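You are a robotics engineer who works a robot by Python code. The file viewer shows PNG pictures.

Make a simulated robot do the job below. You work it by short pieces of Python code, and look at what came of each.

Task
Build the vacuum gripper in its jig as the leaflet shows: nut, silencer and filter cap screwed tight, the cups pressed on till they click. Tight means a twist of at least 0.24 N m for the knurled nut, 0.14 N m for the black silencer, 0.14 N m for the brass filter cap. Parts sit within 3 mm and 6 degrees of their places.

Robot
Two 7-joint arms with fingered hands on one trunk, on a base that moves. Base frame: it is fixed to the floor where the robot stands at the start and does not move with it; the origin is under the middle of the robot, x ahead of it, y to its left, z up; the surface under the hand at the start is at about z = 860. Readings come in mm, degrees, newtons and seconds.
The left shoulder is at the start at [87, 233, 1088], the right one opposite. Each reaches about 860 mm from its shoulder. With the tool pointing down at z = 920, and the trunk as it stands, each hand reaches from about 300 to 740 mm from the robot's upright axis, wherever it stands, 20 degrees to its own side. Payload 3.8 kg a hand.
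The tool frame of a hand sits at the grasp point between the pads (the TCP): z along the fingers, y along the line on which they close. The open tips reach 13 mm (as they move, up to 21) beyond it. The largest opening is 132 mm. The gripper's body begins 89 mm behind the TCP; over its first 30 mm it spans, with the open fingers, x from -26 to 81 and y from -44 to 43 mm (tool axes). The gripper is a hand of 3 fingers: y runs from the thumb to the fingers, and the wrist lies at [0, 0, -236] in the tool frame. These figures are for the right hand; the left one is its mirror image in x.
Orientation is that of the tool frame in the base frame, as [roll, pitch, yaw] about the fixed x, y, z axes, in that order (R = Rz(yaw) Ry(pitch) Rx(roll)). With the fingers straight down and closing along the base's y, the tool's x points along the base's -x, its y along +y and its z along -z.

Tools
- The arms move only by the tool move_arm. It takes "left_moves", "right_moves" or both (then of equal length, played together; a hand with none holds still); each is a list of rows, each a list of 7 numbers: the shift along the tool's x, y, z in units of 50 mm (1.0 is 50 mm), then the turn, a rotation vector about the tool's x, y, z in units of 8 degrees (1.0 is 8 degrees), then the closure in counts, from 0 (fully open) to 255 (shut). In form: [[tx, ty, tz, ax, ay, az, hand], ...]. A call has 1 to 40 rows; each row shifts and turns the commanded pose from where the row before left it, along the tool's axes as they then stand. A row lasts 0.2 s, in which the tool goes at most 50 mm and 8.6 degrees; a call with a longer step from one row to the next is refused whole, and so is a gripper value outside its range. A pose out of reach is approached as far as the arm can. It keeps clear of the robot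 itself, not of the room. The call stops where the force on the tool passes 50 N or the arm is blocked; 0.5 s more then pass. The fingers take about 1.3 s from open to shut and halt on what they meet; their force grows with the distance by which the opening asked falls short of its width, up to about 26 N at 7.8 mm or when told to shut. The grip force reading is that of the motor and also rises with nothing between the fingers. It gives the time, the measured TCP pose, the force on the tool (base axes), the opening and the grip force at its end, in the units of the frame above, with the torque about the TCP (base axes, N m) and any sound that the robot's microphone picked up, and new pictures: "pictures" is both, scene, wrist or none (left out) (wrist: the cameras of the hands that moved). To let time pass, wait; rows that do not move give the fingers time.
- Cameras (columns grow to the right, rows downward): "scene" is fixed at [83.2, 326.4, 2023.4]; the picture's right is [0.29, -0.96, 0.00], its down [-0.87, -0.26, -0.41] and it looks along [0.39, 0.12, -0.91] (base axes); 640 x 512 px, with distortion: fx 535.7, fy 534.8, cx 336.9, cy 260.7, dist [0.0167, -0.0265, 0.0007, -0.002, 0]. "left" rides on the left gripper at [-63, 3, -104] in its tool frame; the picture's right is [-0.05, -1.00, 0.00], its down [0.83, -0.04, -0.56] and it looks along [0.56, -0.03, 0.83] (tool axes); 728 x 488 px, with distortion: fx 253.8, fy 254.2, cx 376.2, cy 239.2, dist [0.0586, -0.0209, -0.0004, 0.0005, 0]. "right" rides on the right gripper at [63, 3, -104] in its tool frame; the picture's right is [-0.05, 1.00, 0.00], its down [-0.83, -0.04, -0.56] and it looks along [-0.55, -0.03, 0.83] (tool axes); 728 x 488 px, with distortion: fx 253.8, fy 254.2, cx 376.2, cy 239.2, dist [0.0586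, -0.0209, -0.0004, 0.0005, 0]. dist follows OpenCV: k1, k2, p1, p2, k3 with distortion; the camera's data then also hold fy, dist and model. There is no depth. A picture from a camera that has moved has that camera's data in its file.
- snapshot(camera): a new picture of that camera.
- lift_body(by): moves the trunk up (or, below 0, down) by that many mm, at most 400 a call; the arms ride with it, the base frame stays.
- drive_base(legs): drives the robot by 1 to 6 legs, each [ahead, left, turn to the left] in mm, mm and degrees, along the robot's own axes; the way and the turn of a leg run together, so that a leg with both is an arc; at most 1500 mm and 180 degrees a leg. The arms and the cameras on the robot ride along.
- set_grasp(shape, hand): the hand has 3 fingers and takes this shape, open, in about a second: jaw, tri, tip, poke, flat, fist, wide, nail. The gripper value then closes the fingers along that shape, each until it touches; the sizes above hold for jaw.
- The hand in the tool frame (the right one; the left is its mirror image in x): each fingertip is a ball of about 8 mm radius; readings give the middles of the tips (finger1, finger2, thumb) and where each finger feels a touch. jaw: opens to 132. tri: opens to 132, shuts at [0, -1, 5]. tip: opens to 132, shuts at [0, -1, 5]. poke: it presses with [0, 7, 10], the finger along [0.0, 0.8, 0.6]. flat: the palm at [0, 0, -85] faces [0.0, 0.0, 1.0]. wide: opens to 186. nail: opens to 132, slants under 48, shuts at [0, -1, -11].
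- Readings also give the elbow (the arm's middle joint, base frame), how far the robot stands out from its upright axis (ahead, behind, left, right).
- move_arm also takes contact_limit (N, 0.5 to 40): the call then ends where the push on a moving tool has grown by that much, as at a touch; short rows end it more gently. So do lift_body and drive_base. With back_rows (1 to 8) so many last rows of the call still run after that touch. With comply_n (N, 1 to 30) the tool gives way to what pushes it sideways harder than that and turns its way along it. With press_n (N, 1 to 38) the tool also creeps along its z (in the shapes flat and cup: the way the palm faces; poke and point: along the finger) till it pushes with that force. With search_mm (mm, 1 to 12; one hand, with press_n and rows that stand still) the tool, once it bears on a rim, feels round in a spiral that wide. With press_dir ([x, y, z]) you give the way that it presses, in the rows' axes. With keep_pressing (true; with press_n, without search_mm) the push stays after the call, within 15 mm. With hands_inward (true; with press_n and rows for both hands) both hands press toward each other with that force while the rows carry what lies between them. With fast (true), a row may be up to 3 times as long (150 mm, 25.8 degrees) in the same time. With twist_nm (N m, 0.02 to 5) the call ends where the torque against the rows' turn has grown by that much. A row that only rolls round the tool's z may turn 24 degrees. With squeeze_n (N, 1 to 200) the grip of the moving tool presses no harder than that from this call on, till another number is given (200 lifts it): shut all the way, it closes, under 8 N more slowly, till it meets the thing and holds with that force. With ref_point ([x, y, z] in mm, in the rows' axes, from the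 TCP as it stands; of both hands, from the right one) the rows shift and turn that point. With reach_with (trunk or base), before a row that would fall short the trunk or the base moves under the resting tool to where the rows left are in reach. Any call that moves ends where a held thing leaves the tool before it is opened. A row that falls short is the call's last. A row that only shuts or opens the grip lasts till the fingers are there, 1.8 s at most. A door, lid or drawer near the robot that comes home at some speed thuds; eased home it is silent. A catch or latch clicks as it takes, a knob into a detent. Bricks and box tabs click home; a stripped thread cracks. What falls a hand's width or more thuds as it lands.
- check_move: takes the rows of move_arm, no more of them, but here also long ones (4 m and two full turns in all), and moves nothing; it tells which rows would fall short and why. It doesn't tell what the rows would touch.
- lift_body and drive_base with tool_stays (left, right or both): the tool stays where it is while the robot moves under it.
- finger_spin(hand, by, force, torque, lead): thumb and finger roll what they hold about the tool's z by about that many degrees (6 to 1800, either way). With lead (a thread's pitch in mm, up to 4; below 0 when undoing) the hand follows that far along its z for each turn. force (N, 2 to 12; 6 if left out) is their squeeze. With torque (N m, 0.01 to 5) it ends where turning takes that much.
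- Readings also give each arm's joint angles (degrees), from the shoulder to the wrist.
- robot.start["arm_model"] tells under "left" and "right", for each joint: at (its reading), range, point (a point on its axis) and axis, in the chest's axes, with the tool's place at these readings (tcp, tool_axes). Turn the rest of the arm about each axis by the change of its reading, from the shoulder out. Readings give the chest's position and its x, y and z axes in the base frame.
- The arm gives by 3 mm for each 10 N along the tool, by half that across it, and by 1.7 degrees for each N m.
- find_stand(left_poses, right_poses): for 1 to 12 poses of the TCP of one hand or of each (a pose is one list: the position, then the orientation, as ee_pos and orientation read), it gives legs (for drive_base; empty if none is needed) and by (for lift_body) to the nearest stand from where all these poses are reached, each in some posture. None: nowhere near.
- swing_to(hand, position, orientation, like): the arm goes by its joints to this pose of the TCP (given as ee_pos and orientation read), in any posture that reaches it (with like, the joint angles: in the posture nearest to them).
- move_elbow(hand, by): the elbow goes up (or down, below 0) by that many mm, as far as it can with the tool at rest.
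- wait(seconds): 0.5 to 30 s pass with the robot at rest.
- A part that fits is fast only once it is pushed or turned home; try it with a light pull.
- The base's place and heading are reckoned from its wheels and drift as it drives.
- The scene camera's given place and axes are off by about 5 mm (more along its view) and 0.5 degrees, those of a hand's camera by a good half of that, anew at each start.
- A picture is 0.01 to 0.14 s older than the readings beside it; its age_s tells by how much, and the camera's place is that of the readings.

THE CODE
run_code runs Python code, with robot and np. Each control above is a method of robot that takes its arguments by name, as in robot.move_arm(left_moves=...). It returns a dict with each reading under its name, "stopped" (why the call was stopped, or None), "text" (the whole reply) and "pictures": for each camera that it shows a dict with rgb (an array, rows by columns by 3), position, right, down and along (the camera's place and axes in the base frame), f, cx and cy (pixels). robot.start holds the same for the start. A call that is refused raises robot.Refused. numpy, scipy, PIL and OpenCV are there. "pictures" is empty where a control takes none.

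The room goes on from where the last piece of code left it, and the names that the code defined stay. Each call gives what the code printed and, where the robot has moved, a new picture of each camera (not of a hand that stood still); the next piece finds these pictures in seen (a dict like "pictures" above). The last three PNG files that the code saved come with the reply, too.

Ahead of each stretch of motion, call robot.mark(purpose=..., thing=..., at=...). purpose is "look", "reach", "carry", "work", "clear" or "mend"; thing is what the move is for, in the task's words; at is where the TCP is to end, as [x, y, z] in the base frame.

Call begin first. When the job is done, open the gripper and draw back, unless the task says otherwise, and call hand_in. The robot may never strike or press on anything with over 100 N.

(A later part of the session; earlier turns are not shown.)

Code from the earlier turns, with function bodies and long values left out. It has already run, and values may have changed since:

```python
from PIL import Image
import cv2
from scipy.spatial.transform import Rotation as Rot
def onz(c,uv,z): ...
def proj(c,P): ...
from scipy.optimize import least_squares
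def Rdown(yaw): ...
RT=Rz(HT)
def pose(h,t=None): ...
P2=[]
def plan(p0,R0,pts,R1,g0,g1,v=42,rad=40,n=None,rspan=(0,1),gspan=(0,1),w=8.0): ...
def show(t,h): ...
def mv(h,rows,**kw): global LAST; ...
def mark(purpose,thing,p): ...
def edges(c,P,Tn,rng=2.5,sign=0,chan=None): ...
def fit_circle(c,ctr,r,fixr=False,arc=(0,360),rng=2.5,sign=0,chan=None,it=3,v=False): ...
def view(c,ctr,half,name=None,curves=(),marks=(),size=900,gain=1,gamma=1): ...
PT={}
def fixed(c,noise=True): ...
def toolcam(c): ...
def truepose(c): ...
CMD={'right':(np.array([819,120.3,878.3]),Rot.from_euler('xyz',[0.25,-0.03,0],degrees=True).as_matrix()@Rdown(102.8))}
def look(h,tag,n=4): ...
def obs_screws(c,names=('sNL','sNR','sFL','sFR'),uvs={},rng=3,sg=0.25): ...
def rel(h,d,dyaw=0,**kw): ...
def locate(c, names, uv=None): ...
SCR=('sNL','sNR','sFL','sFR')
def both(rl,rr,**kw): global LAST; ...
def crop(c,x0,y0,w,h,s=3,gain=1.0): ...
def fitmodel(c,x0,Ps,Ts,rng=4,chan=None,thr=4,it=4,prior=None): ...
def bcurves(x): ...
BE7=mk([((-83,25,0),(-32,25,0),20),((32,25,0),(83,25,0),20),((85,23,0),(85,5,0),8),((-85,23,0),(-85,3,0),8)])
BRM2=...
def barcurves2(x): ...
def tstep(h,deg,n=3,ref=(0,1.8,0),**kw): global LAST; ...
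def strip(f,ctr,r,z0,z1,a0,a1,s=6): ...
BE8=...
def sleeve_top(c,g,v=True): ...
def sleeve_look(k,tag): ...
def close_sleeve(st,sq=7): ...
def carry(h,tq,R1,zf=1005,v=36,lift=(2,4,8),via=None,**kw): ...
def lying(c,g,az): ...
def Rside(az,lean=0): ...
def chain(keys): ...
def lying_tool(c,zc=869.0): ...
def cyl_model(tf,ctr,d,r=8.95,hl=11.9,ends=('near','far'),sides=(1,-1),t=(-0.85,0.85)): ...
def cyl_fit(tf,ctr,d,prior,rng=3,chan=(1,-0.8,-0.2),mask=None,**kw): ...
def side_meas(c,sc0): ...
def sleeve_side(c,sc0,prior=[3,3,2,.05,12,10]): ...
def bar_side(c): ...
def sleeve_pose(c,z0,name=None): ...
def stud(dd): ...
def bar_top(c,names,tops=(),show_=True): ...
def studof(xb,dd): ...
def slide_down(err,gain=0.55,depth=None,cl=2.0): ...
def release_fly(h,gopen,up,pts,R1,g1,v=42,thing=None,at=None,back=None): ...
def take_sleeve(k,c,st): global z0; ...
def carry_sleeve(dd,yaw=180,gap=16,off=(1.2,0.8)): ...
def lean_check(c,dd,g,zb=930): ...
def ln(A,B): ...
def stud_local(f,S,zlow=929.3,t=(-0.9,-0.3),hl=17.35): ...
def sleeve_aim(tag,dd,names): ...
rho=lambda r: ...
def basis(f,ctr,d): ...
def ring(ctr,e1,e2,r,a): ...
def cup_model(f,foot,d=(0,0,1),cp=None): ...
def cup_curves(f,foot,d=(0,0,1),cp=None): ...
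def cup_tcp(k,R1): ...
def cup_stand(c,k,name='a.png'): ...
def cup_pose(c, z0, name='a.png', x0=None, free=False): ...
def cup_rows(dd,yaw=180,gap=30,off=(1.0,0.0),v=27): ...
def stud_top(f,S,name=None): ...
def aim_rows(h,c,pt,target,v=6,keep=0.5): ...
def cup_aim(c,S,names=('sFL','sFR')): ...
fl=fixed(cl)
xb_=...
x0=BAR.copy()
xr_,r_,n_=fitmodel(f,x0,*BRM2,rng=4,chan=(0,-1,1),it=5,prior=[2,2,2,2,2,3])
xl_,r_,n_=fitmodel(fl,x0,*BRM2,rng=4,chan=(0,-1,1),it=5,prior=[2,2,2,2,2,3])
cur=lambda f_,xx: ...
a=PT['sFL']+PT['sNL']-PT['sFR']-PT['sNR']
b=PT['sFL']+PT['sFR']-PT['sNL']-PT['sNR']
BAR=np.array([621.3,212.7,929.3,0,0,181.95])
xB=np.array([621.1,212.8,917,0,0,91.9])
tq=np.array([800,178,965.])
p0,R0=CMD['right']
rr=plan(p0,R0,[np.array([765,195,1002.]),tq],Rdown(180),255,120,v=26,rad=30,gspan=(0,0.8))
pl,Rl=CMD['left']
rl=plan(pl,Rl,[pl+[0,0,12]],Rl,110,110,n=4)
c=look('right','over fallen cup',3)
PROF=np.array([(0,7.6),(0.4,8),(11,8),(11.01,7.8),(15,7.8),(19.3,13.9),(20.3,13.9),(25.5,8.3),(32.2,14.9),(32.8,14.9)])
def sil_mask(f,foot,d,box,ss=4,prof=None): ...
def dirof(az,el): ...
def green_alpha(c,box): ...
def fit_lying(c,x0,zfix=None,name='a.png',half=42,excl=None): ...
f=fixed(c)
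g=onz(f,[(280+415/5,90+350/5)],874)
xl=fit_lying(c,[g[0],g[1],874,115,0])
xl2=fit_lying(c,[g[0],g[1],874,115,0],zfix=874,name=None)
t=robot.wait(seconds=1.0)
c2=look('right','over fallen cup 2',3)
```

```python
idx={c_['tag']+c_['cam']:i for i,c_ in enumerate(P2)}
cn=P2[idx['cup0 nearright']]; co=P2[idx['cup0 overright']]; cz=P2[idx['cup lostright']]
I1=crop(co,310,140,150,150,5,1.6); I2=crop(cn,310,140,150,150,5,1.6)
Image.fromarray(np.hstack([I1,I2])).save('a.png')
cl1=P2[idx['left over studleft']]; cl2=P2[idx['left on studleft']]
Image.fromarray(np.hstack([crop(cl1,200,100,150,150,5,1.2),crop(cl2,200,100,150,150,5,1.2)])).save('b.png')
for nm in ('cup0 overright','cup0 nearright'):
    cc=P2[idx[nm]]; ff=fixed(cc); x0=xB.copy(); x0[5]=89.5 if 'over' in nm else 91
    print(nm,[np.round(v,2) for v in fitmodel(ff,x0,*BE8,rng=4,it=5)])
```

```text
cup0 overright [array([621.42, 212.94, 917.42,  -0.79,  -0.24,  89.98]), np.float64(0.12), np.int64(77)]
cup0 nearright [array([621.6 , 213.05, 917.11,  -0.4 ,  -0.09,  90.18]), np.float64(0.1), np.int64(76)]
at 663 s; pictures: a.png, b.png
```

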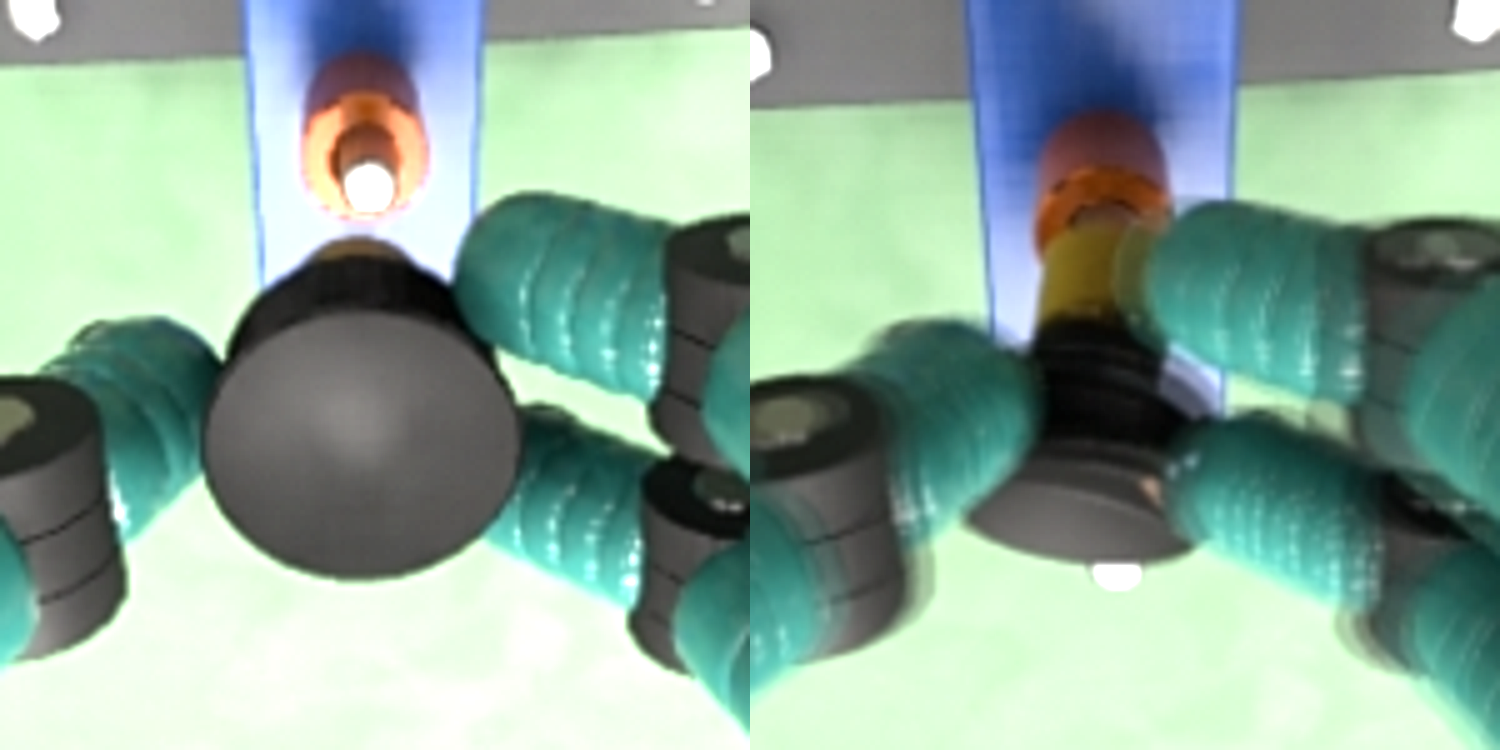

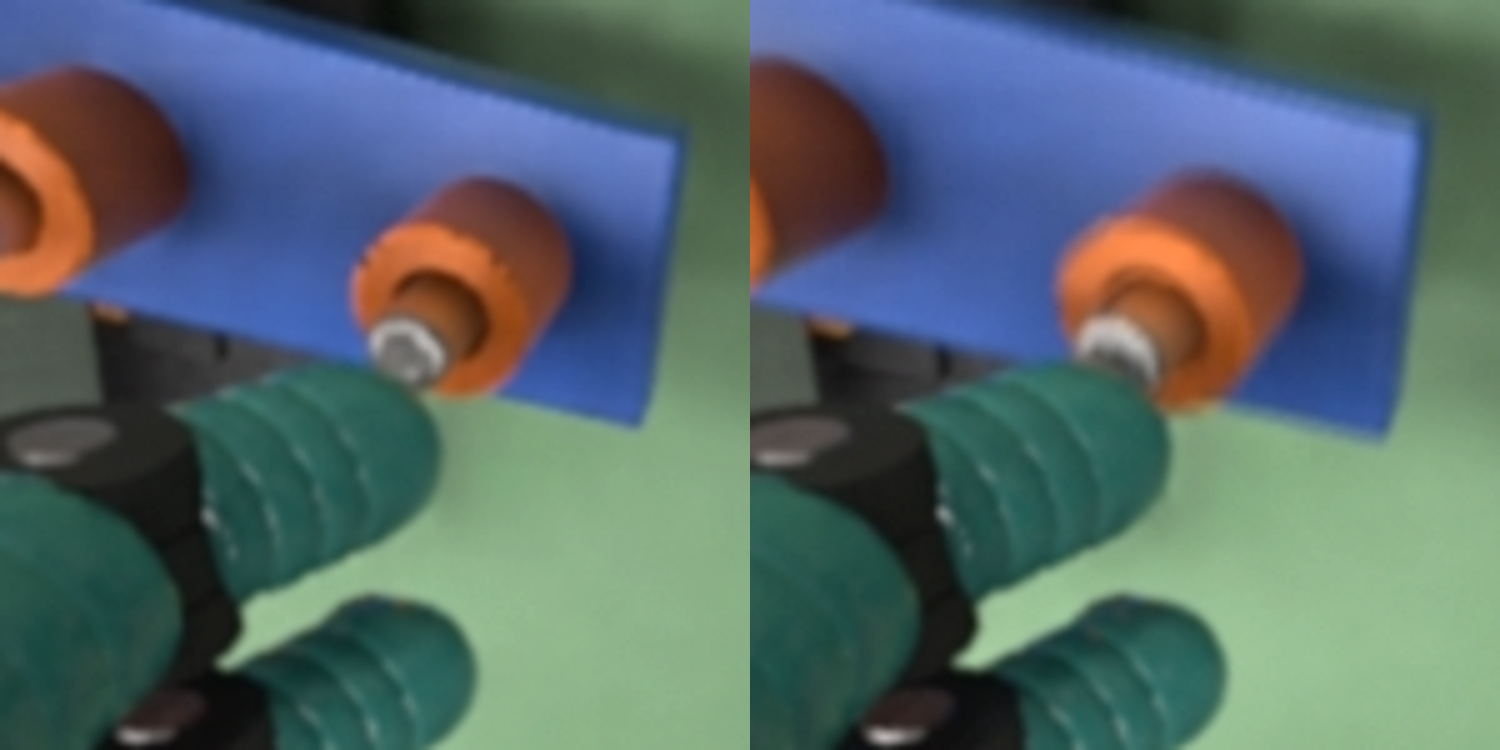

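```python
AZ=111.5; a_=dirof(AZ,0); DC=np.array([796.6,168.5,875.])
RP=Rdown(AZ); tq=DC+a_*1.5-RP@np.array([0,0.4,3.7]); hov=tq+[0,0,32]
mark('mend','cup (fallen on the table)',tq)
p0,R0=CMD['right']; pl,Rl=CMD['left']
tl=np.array([528,213.1,972.]); RL=Rdown(0)
rl=plan(pl,Rl,[np.array([515,215,998.]),np.array([528,213.1,992.]),tl],RL,110,132,n=16,rspan=(0,0.82),rad=12)
A=np.array(rl); print(np.linalg.norm(A[:,3:6],axis=1).max()*8)
rr=plan(p0,R0,[hov+[0,0,25],hov],RP,120,140,n=16,rspan=(0,0.85),rad=20)
print(robot.check_move(left_moves=rl,right_moves=rr)['text'])
```

```text
8.468834688346906
every row is in reach
left fingertips at the last pose, as now bent (base frame): [[403.0, 363.0, 969.0], [425.0, 374.0, 969.0], [376.0, 453.0, 970.0]]
right fingertips at the last pose, as now bent (base frame): [[678.0, 520.0, 905.0], [695.0, 503.0, 905.0], [625.0, 450.0, 906.0]]
at 663 s; pictures: scene
```

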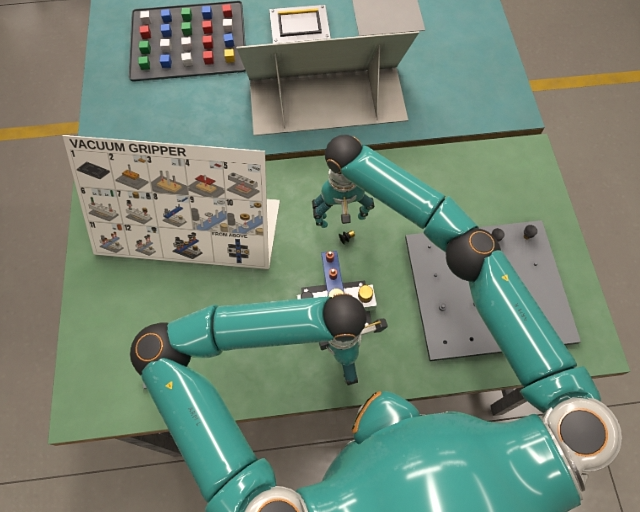

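```python
t=both(rl,rr)
if t and not t['stopped']: CMD['right']=(hov,RP); CMD['left']=(tl,RL)
c=look('right','hover lying cup',3); cl=look('left','left over bar end',3)
xl=fit_lying(c,[796.6,168.5,875,111.5,0],zfix=875,half=48)
p,R=truepose(c); d_=dirof(xl[3],0); nt=R.T@(np.r_[xl[:2],875]+1.5*d_-p); print('grip point in tool',nt,'axis',R.T@d_)
obs_screws(cl,('sNL','sNR'),rng=3); locate(cl,SCR); fl=fixed(cl)
xl_,r_,n_=fitmodel(fl,BAR,*BRM2,rng=4,chan=(0,-1,1),it=5,prior=[2,2,.1,.1,.1,3]); print('bar L',np.round(xl_,2),r_,n_,'left true',truepose(cl)[0])
view(fl,(376,230),(150,150),'b.png',curves=list(barcurves2(xl_)),size=900);
```

```text
left p [528.43 211.25 973.7 ] yaw 359.9 tilt [0.2 0.1] F [-0.03 -0.31  0.9 ] M [-0.01 -0.04  0.01] w 64.0 gf 0.0 stop: None
   > left joints allow a turn about the tool's z of: [160.0, -170.0]
   > right joints allow a turn about the tool's z of: [140.0, -200.0]
   tips [[-11.4, 40.4, 5.6], [12.2, 39.4, 5.4], [0.9, -41.0, 3.8]] q [89.4, 40.6, -62.3, 118.2, 90.0, -98.4, -4.3]
right p [796.58 171.43 909.9 ] yaw 111.3 tilt [-0.09 -0.04] F [-0.03  0.67  0.  ] M [-0.01 -0.01 -0.03] w 59.2 gf 0.0 stop: None
   > left joints allow a turn about the tool's z of: [160.0, -170.0]
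   > right joints allow a turn about the tool's z of: [140.0, -200.0]
   tips [[11.6, 37.3, 5.3], [-11.9, 38.0, 4.2], [-0.3, -38.6, 3.6]] q [93.6, 19.9, -65.7, 41.9, 80.6, -89.8, 28.3]
look hover lying cup [796.36 171.73 910.28] 111.30 [-0.03 -0.01] vs cmd [ 0.68  1.98 -0.42] [-0.01  0.03 -0.2 ]
look left over bar end [528.43 211.26 973.71] 359.88 [0.18 0.06] vs cmd [ 0.43 -1.84  1.71] [ 0.06 -0.18 -0.12]
disc centre [796.93 170.06 875.  ] az 112.6 el -3.5 cost 170.9
grip point in tool [-0.26 -0.09 35.28] axis [ 1.   -0.02 -0.  ]
left over bar end sNL [0.32 0.24 0.  ] r 5.09 rms 0.07
left over bar end sNR [0.41 0.43 0.  ] r 4.75 rms 0.25
n [-0.34 -0.26  0.13 -0.01  0.02 -0.02] res [ 0.22  0.08 -0.35 -0.21]
bar L [620.49 212.45 931.72  -0.08  -0.7  181.93] 0.20499560568322428 156 left true [528.06 210.96 973.83]
b.png origin (226, 80) scale 3
at 666 s; pictures: scene, right, left, a.png, b.png
```

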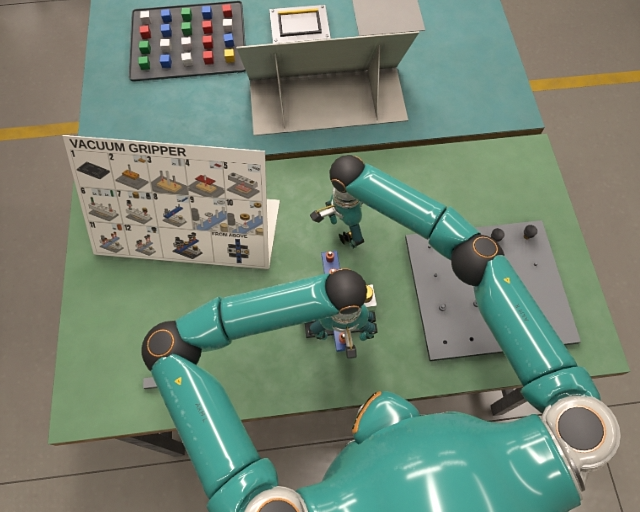

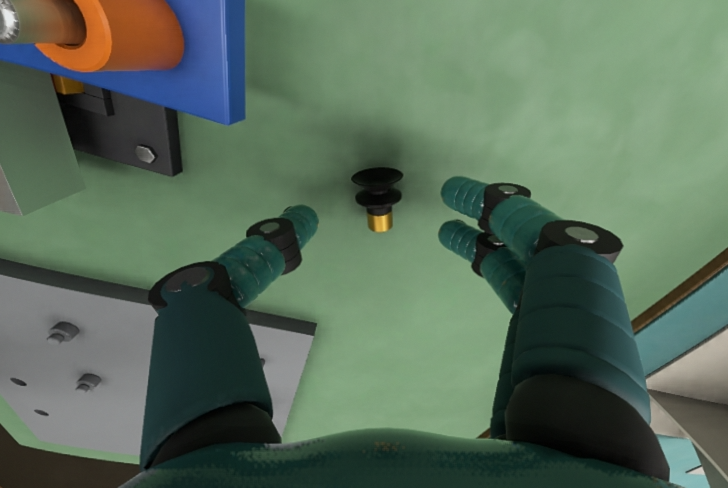

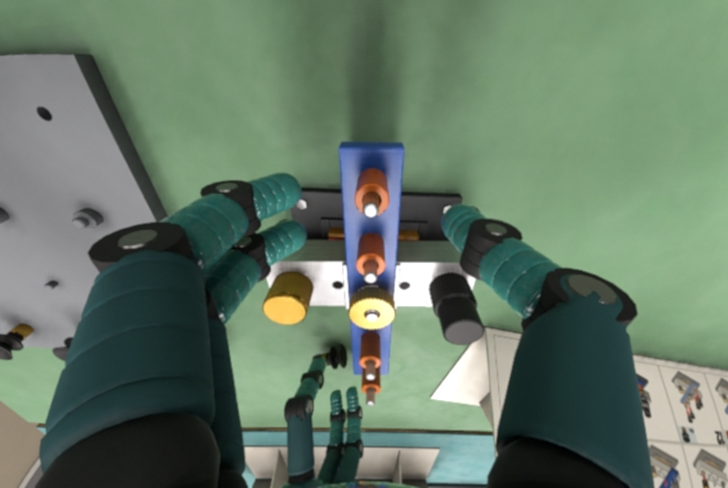

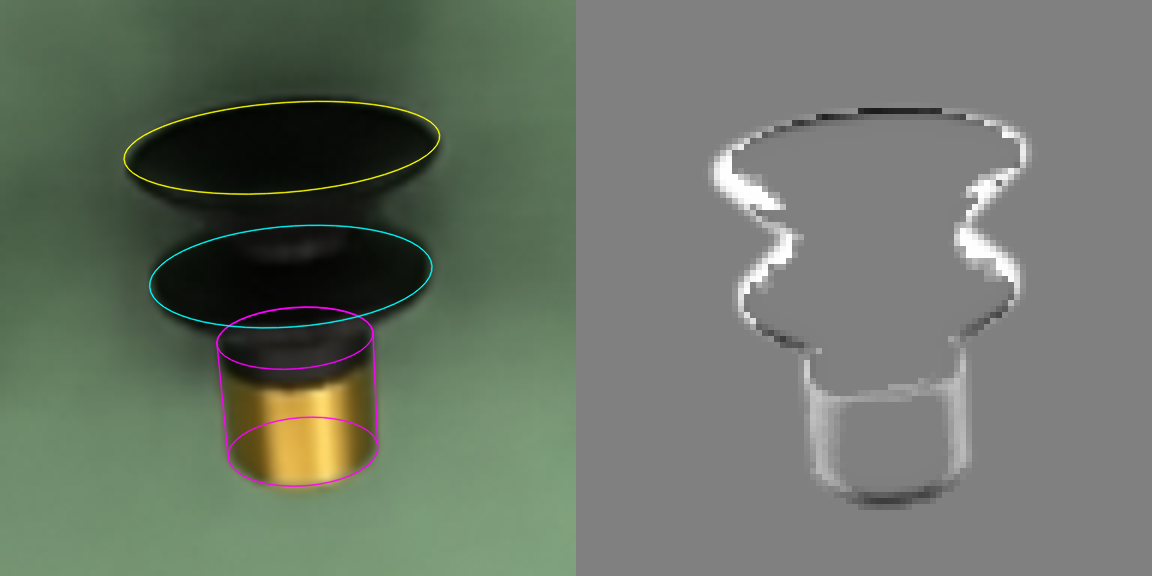

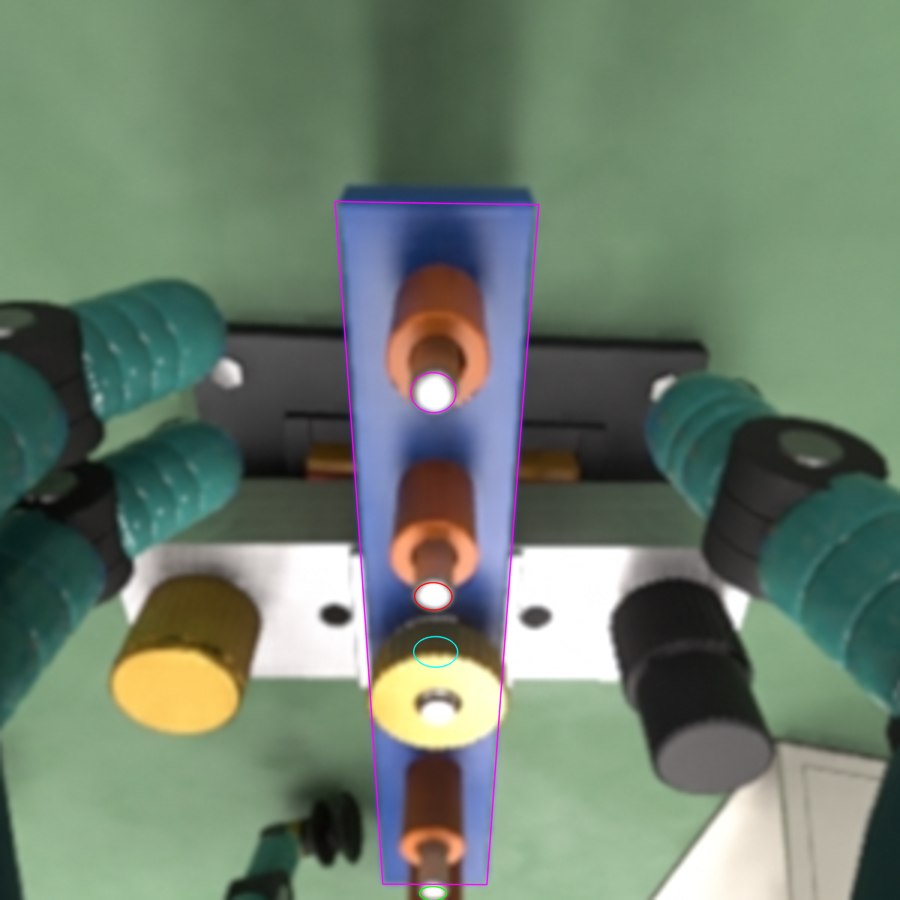

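```python
rr,pr=aim_rows('right',c,np.array([0.2,0.4,3.7]),p+R@nt,v=7)
A=np.array(rr); A[:,6]=np.linspace(140,165,len(rr)+1)[1:]; rr=A.tolist()
print(pr)
t=mv('right',rr,contact_limit=3); CMD['right']=(pr,RP) if not t['stopped'] else pose('right')
c=look('right','at lying cup',3)
xl=fit_lying(c,np.r_[xl[:2],875,xl[3],0],zfix=875,half=48)
p,R=truepose(c); d_=dirof(xl[3],0); nt=R.T@(np.r_[xl[:2],875]+1.5*d_-p); print('grip point in tool',nt,'axis',R.T@d_)
```

```text
[795.72 170.12 878.91]
right p [793.79 169.61 878.2 ] yaw 111.3 tilt [-0.09 -0.04] F [-0.71 -0.12 -0.3 ] M [-0.   -0.03  0.  ] w 47.0 gf 0.1 stop: None
   > right joints allow a turn about the tool's z of: [140.0, -200.0]
   tips [[11.3, 30.9, 4.9], [-12.3, 31.3, 5.7], [-0.1, -33.0, 4.3]] q [91.0, 18.6, -66.1, 40.6, 79.1, -87.2, 27.7]
look at lying cup [794.31 170.02 878.73] 111.34 [-0.18 -0.02] vs cmd [-1.41 -0.1  -0.17] [-0.02  0.18 -0.16]
disc centre [795.98 169.47 875.  ] az 112.9 el -2.8 cost 225.4
grip point in tool [0.37 1.32 3.73] axis [ 1.   -0.03  0.  ]
at 668 s; pictures: scene, right, a.png
```

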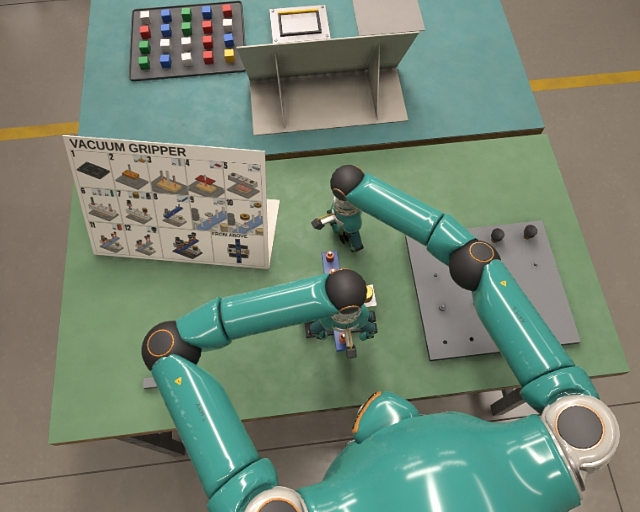

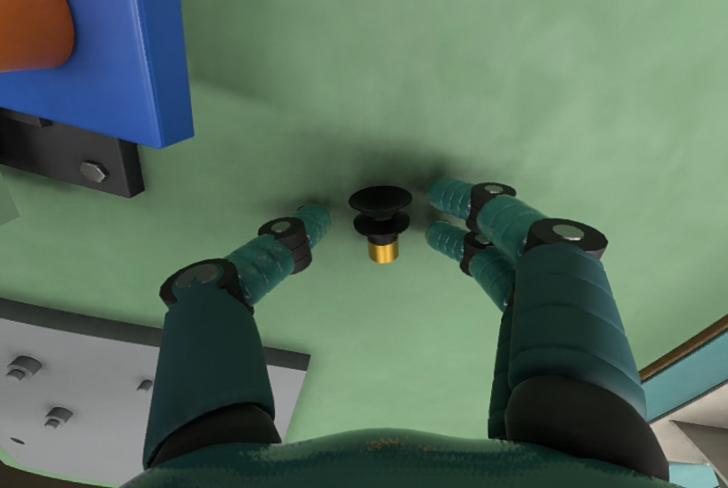

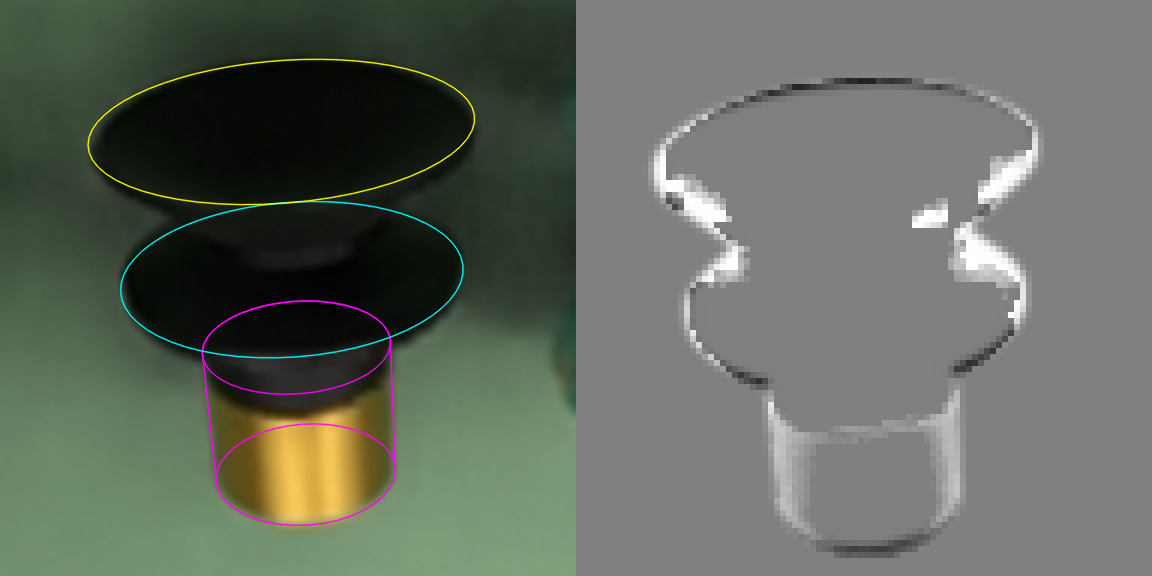

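```python
t=mv('right',[[0,0,0,0,0,0,185],[0,0,0,0,0,0,255],[0,0,0,0,0,0,255],[0,0,0,0,0,0,255]],squeeze_n=4)
t=robot.wait(seconds=0.5); LAST=t; show(t,'right')
c=look('right','lying cup gripped',3)
Image.fromarray(crop(c,300,150,170,140,6,1.9)).save('a.png')
```

```text
right p [793.82 169.93 878.5 ] yaw 111.3 tilt [-0.09 -0.04] F [ 0.05 -0.13 -0.1 ] M [ 0.01 -0.02  0.  ] w 24.3 gf 2.7 stop: None
   > right_touch: [[10.5, 12.1, 4.7], [-10.7, 9.8, 3.7], [1.5, -13.8, 3.7]]
   > right joints allow a turn about the tool's z of: [140.0, -200.0]
   tips [[11.5, 19.3, 5.3], [-12.1, 15.2, 4.8], [-0.5, -21.5, 3.7]] q [91.1, 18.6, -66.1, 40.7, 79.1, -87.2, 27.7]
right p [793.82 169.93 878.5 ] yaw 111.3 tilt [-0.09 -0.04] F [0.13 0.05 0.3 ] M [-0.05 -0.01  0.06] w 24.1 gf 2.6 stop: None
   > right_touch: [[11.1, 12.8, 4.8], [-10.3, 9.8, 3.5], [1.2, -13.3, 3.6]]
   tips [[11.5, 19.3, 5.3], [-12.1, 15.2, 4.8], [-0.5, -21.5, 3.7]] q [91.1, 18.6, -66.1, 40.6, 79.1, -87.2, 27.7]
look lying cup gripped [794.39 170.28 879.03] 111.34 [-0.17 -0.01] vs cmd [-1.33  0.16  0.12] [-0.01  0.17 -0.16]
at 671 s; pictures: scene, right, a.png
```

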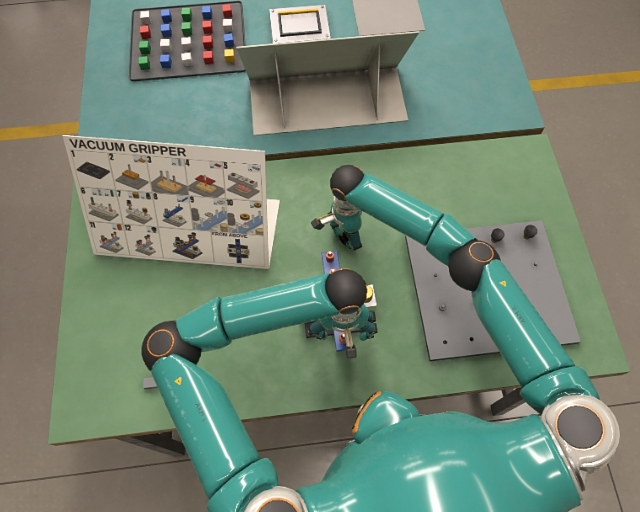

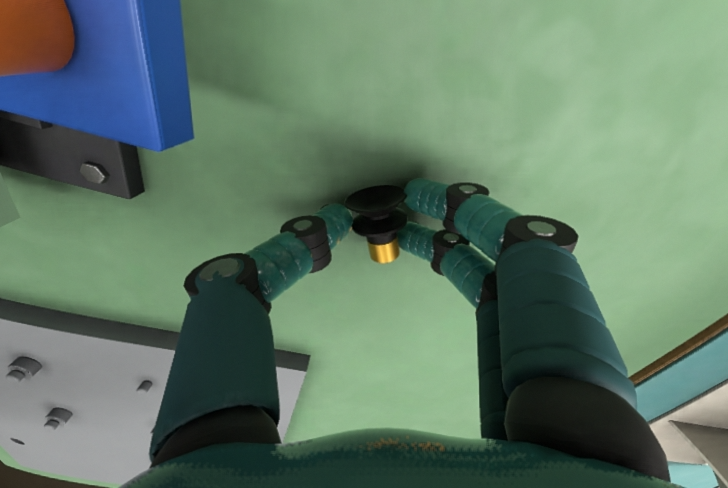

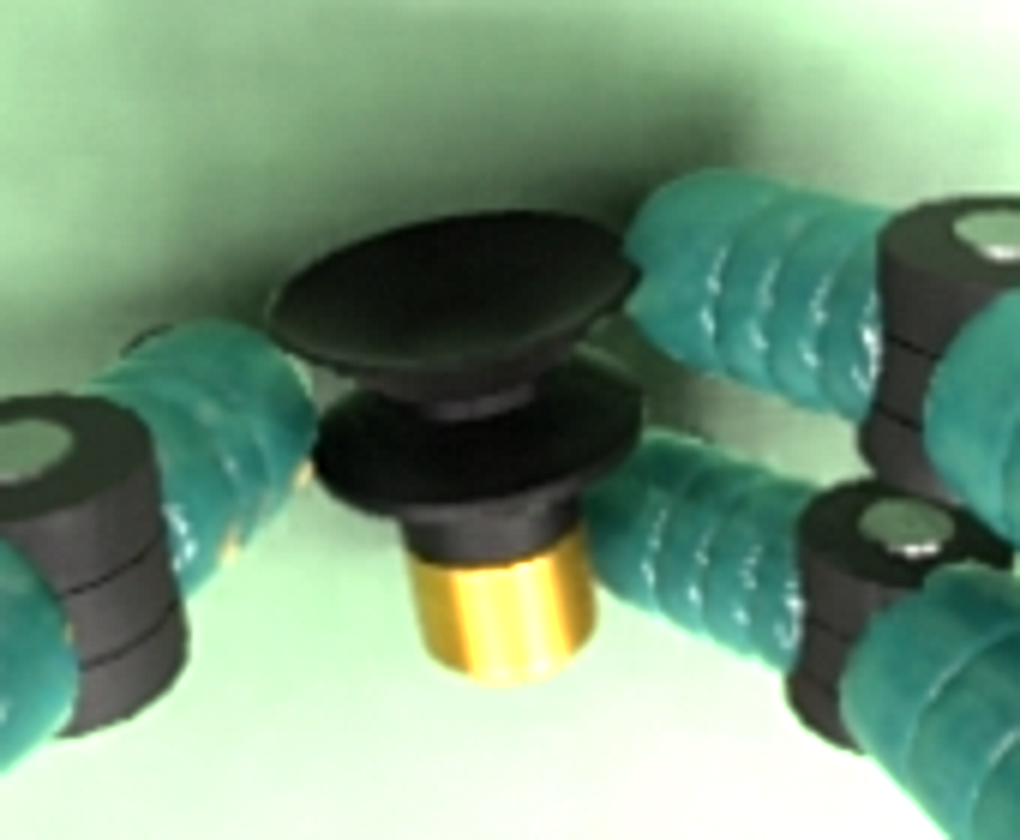

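```python
def side_model(tf,foot,d):
    e1,e2,d=basis(tf,foot,d)
    Ps,Ts=cyl_model(tf,foot+d*5.5,d,r=7.95,hl=5.5,ends=('far',),t=(-0.85,0.3))
    Pb,Tb=ring(foot+d*11,e1,e2,7.95,np.linspace(-55,55,12))
    Pd,Td=ring(foot+d*19.9,e1,e2,14.0,np.r_[np.linspace(-105,-45,8),np.linspace(45,105,8)])
    Pl,Tl=ring(foot+d*32.8,e1,e2,14.9,np.r_[np.linspace(60,300,34)])
    return np.vstack([Ps,Pb,Pd,Pl]),np.vstack([Ts,Tb,Td,Tl]),np.r_[[0]*len(Ps),[1]*len(Pb),[2]*len(Pd),[3]*len(Pl)]
def side_pose(c,x0,name='a.png',zs=0.5,gain=1.9):
    # cup across the fingers: x = foot (tool), turn about tool z, turn about tool y
    tf=toolcam(c); x0=np.array(x0,float); x=x0.copy()
    geo=lambda x:(x[:3],dirof(x[3],x[4]))
    for it in range(7):
        P,Tn,lab=side_model(tf,*geo(x)); e,s_,n=edges(tf,P,Tn,3.5 if it<2 else 1.3); ok=np.zeros(len(P),bool)
        for k in range(4): ok|=(lab==k)&(s_>0.2*np.percentile(s_[lab==k],70))
        pr=lambda y:np.r_[(y[2]+20*np.sin(np.radians(y[4]))-(x0[2]+20*np.sin(np.radians(x0[4]))))/zs*.3,(y[4]-x0[4])/4*.3]
        s=least_squares(lambda y:np.r_[rho(((proj(tf,side_model(tf,*geo(y))[0])-e)*n).sum(1)[ok]),pr(y)],x); x=s.x
    foot,d=geo(x); r=np.abs(s.fun[:ok.sum()])
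    print(c['tag'],'foot',np.round(foot,2),'lip',np.round(foot+32.8*d,2),'turn z %.1f y %.1f'%(x[3],x[4]),'res',[round(float(np.median(r[lab[ok]==k])),2) for k in range(4)])
    if name: view(tf,foot+d*17,(60,55),name,curves=cup_curves(tf,foot,d),marks=list(P[ok][::3]),size=960,gain=gain)
    return x
xs=side_pose(c,[-21.1,2,3.7,-5,0])
```

```text
lying cup gripped foot [-21.43   2.43   4.06] lip [11.19 -1.    4.52] turn z -6.0 y 0.8 res [0.09, 0.1, 0.12, 0.18]
a.png origin (320, 171) scale 8
at 671 s; pictures: a.png
```

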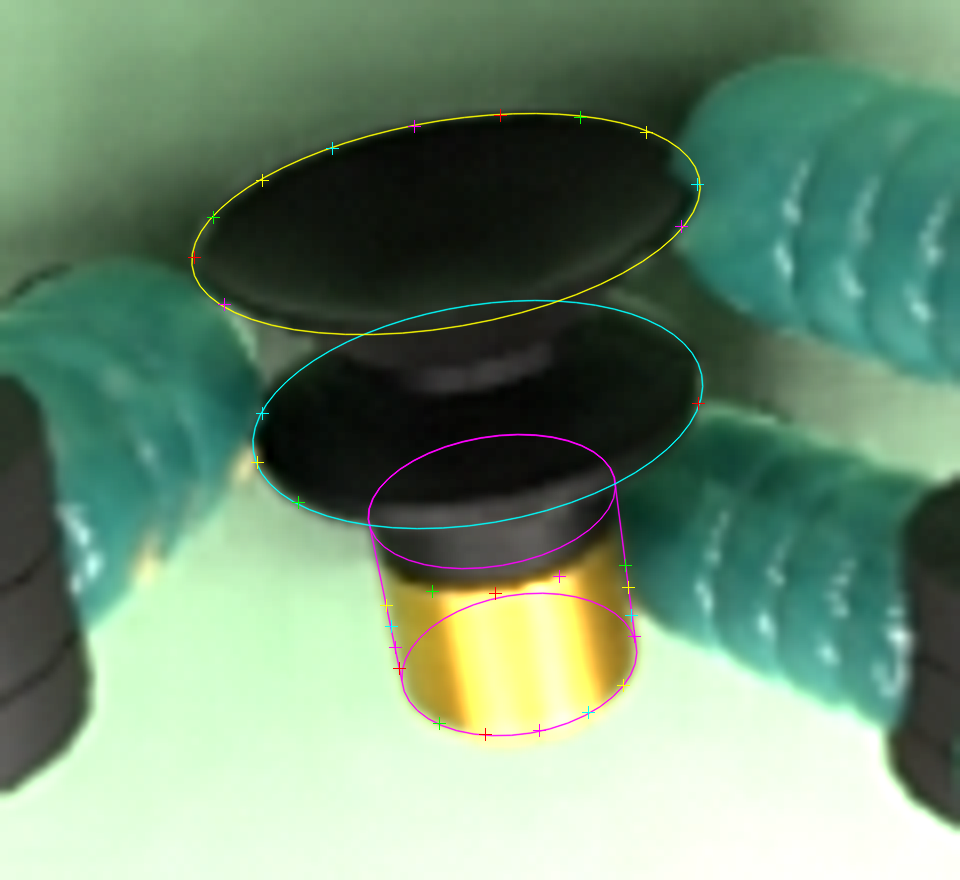

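```python
def R_upright(dt,az):
    R0=Rside(az,0); v=R0@dt; ax=np.cross(v,[0,0,1.]); return Rot.from_rotvec(ax/np.linalg.norm(ax)*np.arcsin(np.linalg.norm(ax))).as_matrix()@R0
ft=xs[:3].copy(); dt=dirof(xs[3],xs[4]); R1=R_upright(dt,95); print(R1,R1@dt)
SX=np.array([717.3,213.5,964.]); tq=SX+[0,0,24]-R1@ft
p0,R0=CMD['right']
pre=[[0,0,0,0,0,0,255]]+[[0,0,-x/50,0,0,0,255] for x in (2,5,9)]; pm=p0+R0@np.array([0,0,-16.])
rr=pre+plan(pm,R0,[pm+[-3,-2,45],np.array([760,160,1012.]),tq],R1,255,255,v=20,rad=45,rspan=(0.08,0.97),w=6.5)
print(len(rr),tq); print(robot.check_move(right_moves=rr)['text'])
```

```text
[[ 0.11  0.99 -0.09]
 [-0.    0.09  1.  ]
 [ 0.99 -0.1   0.01]] [ 0. -0.  1.]
22 [ 717.5   209.14 1009.5 ]
every row is in reach
right fingertips at the last pose, as now bent (base frame): [[585.0, 500.0, 1019.0], [579.0, 497.0, 995.0], [548.0, 478.0, 1011.0]]
at 671 s; pictures: scene
```

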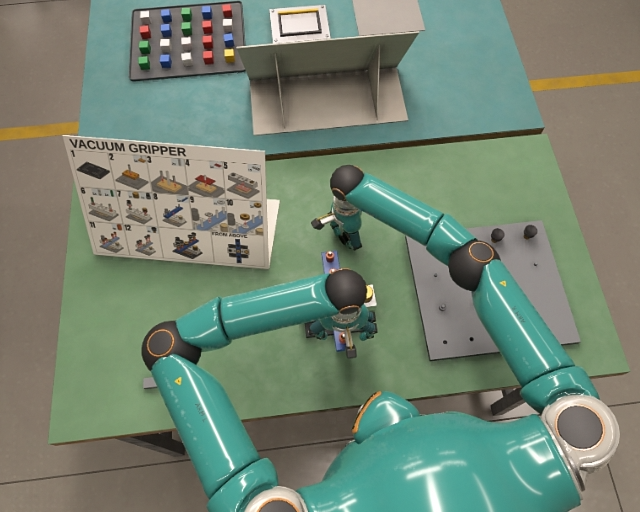

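```python
mark('carry','cup',tq-[0,0,35])
rl,plc=aim_rows('left',cl,np.array([0,0.3,0]),[528,213.2,928.2],v=5); A=np.array(rl); A[:,6]=np.linspace(132,143,len(rl)+1)[1:]; rl=[[0]*6+[132]]*(len(rr)-len(A)-2)+A.tolist()
t=both(rl,rr)
if t and not t['stopped']: CMD['right']=(tq,R1); CMD['left']=(plc,RL)
print('elbow',RT.T@np.array(t['right_elbow']))
c=look('right','cup0 side over',3); cl=look('left','left at bar end',3)
xs2=side_pose(c,xs,zs=1.5,gain=1.5)
```

```text
left p [528.87 215.88 929.7 ] yaw 359.9 tilt [0.2 0.1] F [0.04 0.09 0.8 ] M [0.02 0.01 0.  ] w 58.4 gf 0.0 stop: None
   > right_touch: [[11.2, 13.1, 5.4], [-12.1, 10.6, 4.3], [1.2, -13.8, 4.1]]
   > left joints allow a turn about the tool's z of: [160.0, -180.0]
   > right joints allow a turn about the tool's z of: [170.0, -200.0]
   tips [[-11.8, 36.7, 4.6], [12.4, 37.1, 5.2], [-0.4, -37.6, 3.7]] q [84.9, 40.4, -65.9, 118.4, 84.1, -95.5, -5.5]
right p [ 717.58  210.33 1010.  ] yaw 357.6 tilt [-4.66 85.28] F [-0.69  0.42 -0.5 ] M [ 0.    0.03 -0.04] w 24.1 gf 3.5 stop: None
   > right_touch: [[11.2, 13.1, 5.4], [-12.1, 10.6, 4.3], [1.2, -13.8, 4.1]]
   > left joints allow a turn about the tool's z of: [160.0, -180.0]
   > right joints allow a turn about the tool's z of: [170.0, -200.0]
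   tips [[11.5, 19.3, 5.3], [-12.1, 15.2, 4.8], [0.3, -20.6, 3.5]] q [47.7, 29.9, -22.8, 79.9, 123.3, -57.4, 21.2]
elbow [ 493.87 -189.61  959.9 ]
look cup0 side over [ 717.26  209.83 1009.07] 357.91 [-4.73 85.21] vs cmd [-0.24  0.69 -0.44] [-0.08  0.28 -0.22]
look left at bar end [528.46 216.44 929.51] 359.86 [0.18 0.14] vs cmd [0.3  1.73 2.28] [ 0.14 -0.18 -0.14]
cup0 side over foot [-21.31   2.46   3.62] lip [11.3  -0.93  4.31] turn z -5.9 y 1.2 res [0.1, 0.27, 0.1, 0.11]
a.png origin (320, 171) scale 8
at 676 s; pictures: scene, right, left, a.png
```

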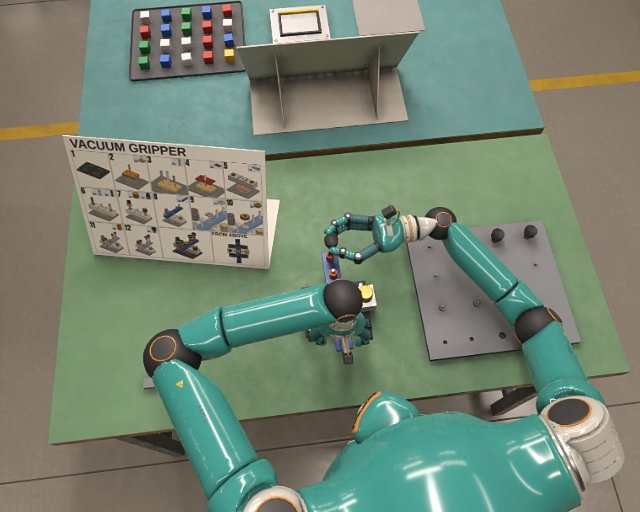

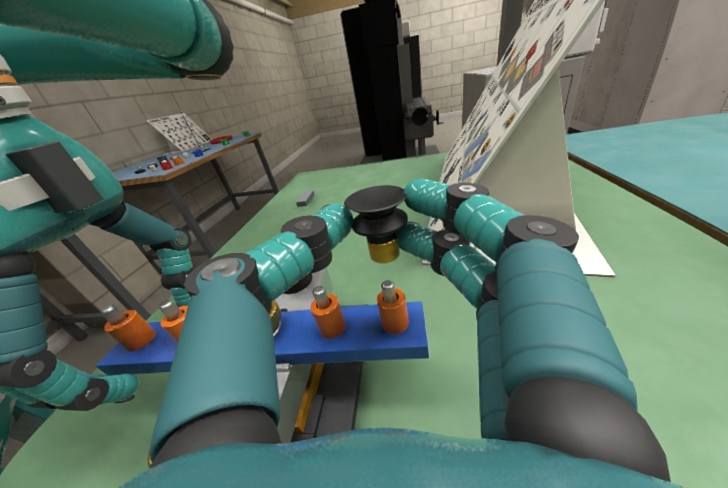

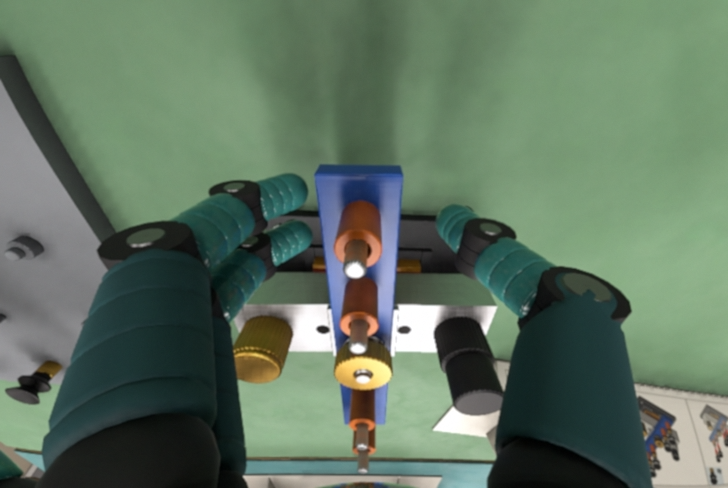

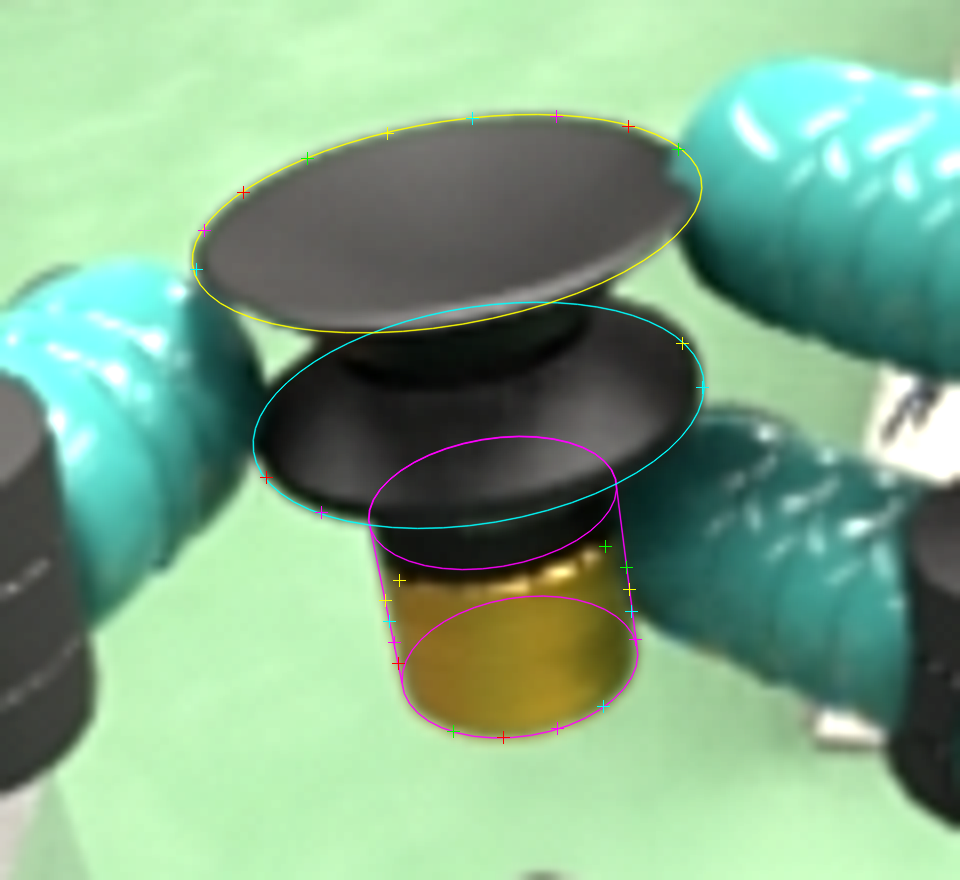

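```python
mark('carry','cup (elbow clear of the tray)',tq)
t=robot.move_elbow(hand='right',by=80); LAST=t; show(t,'right'); print('elbow',RT.T@np.array(t['right_elbow']))
mark('reach','bar (hold its near end)',[528,213.3,928.2])
t=rel('left',[0,-1.9,-0.6],g=155,pk=dict(n=3))
cl=look('left','left at bar end 2',3)
obs_screws(cl,('sNL','sNR'),rng=3); fl=fixed(cl)
xl_,r_,n_=fitmodel(fl,BAR,*BRM2,rng=4,chan=(0,-1,1),it=5,prior=[2,2,.1,.1,.1,3]); print('bar L',np.round(xl_,2),r_,n_,'left true',truepose(cl)[0])
pl,Rl=truepose(cl); o=fit_circle(fl,stud(-96),3.1,rng=3,it=4); print(o,Rl.T@(o[0]-pl))
```

```text
right p [ 717.76  210.25 1010.4 ] yaw 357.6 tilt [-4.86 85.08] F [-0.08 -1.39  0.6 ] M [-0.01 -0.02  0.02] w 24.1 gf 3.9 stop: None
   > right_touch: [[10.8, 12.7, 4.9], [-11.8, 8.9, 4.3], [1.0, -14.1, 4.3]]
   tips [[11.5, 19.3, 5.3], [-12.1, 15.2, 4.8], [0.3, -20.6, 3.5]] q [59.8, 45.7, -52.4, 80.6, 161.0, -44.0, -0.5]
elbow [ 528.71 -238.71 1037.5 ]
left p [528.17 213.34 929.9 ] yaw 360.0 tilt [0.2 0.1] F [0.11 0.5  0.2 ] M [ 0.01 -0.02 -0.02] w 51.8 gf 0.1 stop: None
   > right_touch: [[11.0, 13.6, 4.7], [-12.0, 8.7, 3.9], [1.5, -14.1, 3.8]]
   > left joints allow a turn about the tool's z of: [160.0, -180.0]
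   tips [[-12.1, 33.1, 6.5], [12.5, 33.4, 4.4], [-0.7, -34.3, 5.0]] q [85.0, 40.1, -65.9, 118.2, 84.1, -95.5, -5.4]
look left at bar end 2 [528.66 213.7  929.92] 359.98 [0.15 0.07] vs cmd [0.51 0.88 3.29] [ 0.07 -0.15 -0.02]
sNL fail
sNR fail
bar L [621.59 212.28 930.16   0.01  -0.4  182.  ] 0.20641677671341838 127 left true [528.66 213.7  929.92]
(array([526.23, 209.01, 964.  ]), np.float64(3.3837145065110286), np.float64(0.23176953678106152)) [ -2.35   4.65 -34.09]
at 678 s; pictures: scene, left
```

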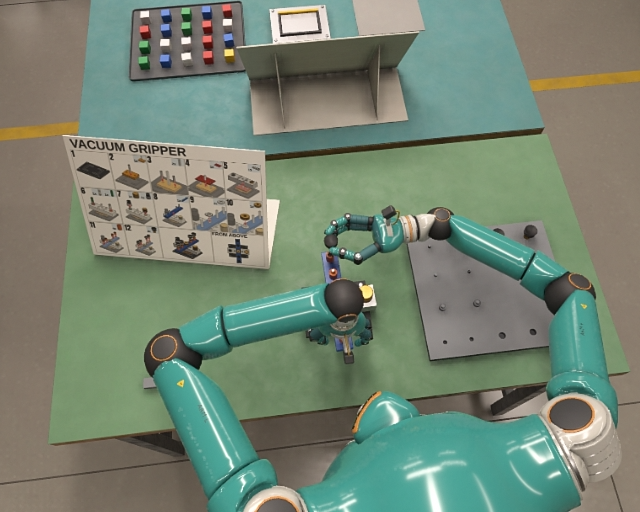

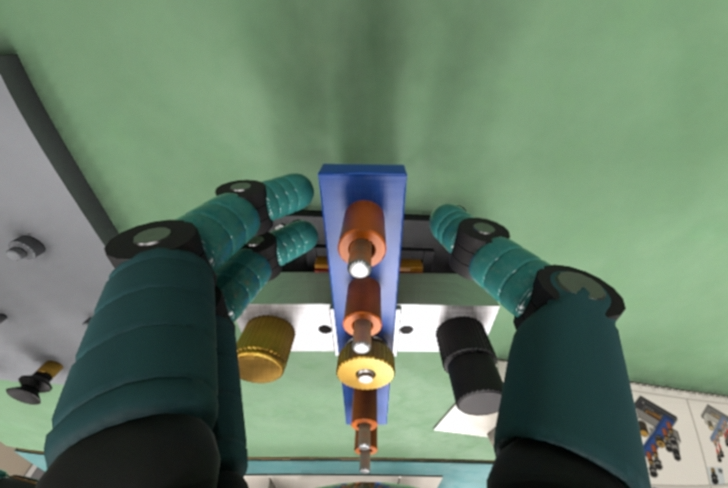

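```python
mark('work','bar (hold its near end)',[528,213.3,928.5])
t=mv('left',[[0,0,0.5/50,0,0,0,163],[0,0,0.4/50,0,0,0,170],[0,0,0,0,0,0,176],[0,0,0,0,0,0,181],[0,0,0,0,0,0,255],[0,0,0,0,0,0,255],[0,0,0,0,0,0,255]],squeeze_n=7); CMD['left']=(CMD['left'][0]-[0,0,0.9],CMD['left'][1])
print(t.get('left_touch'),t.get('left_mean force'))
cl=look('left','left holds',3); fl=fixed(cl)
x0=BAR.copy(); x0[5]=180.5
xl_,r_,n_=fitmodel(fl,x0,*BRM2,rng=4,chan=(0,-1,1),it=5,prior=[2,2,.1,.1,.1,3]); print('bar L',np.round(xl_,2),r_,n_)
print(fit_circle(fl,studof(xl_,-96),3.1,rng=3,it=4))
view(fl,(376,320),(150,165),'b.png',curves=list(barcurves2(xl_)),size=900);
```

```text
left p [526.68 212.47 929.6 ] yaw 359.9 tilt [0.2 0.1] F [-0.87 -0.71  1.7 ] M [-0.01  0.01  0.01] w 30.7 gf 0.1 stop: stopped in row 5 (right hand): the held thing left the tool; the commanded pose is now the measured one
   > left joints allow a turn about the tool's z of: [160.0, -180.0]
   > heard: thud
   > stopped in row 5 (right hand): the held thing left the tool; the commanded pose is now the measured one
   tips [[-12.1, 25.5, 5.8], [11.7, 25.6, 6.7], [0.1, -24.9, 4.7]] q [85.0, 39.8, -66.0, 118.1, 83.9, -95.4, -5.3]
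None [0.3, -0.79, 0.95]
look left holds [527.12 212.28 930.19] 359.94 [0.21 0.05] vs cmd [-1.04 -0.53  4.47] [ 0.05 -0.21 -0.06]
bar L [621.15 213.23 929.87   0.06  -0.14 180.48] 0.20349764700603476 118
(array([525.05, 212.57, 964.57]), np.float64(3.1110759593732906), np.float64(0.1766027633403706))
b.png origin (226, 155) scale 3
at 681 s; pictures: scene, right, left, b.png
```

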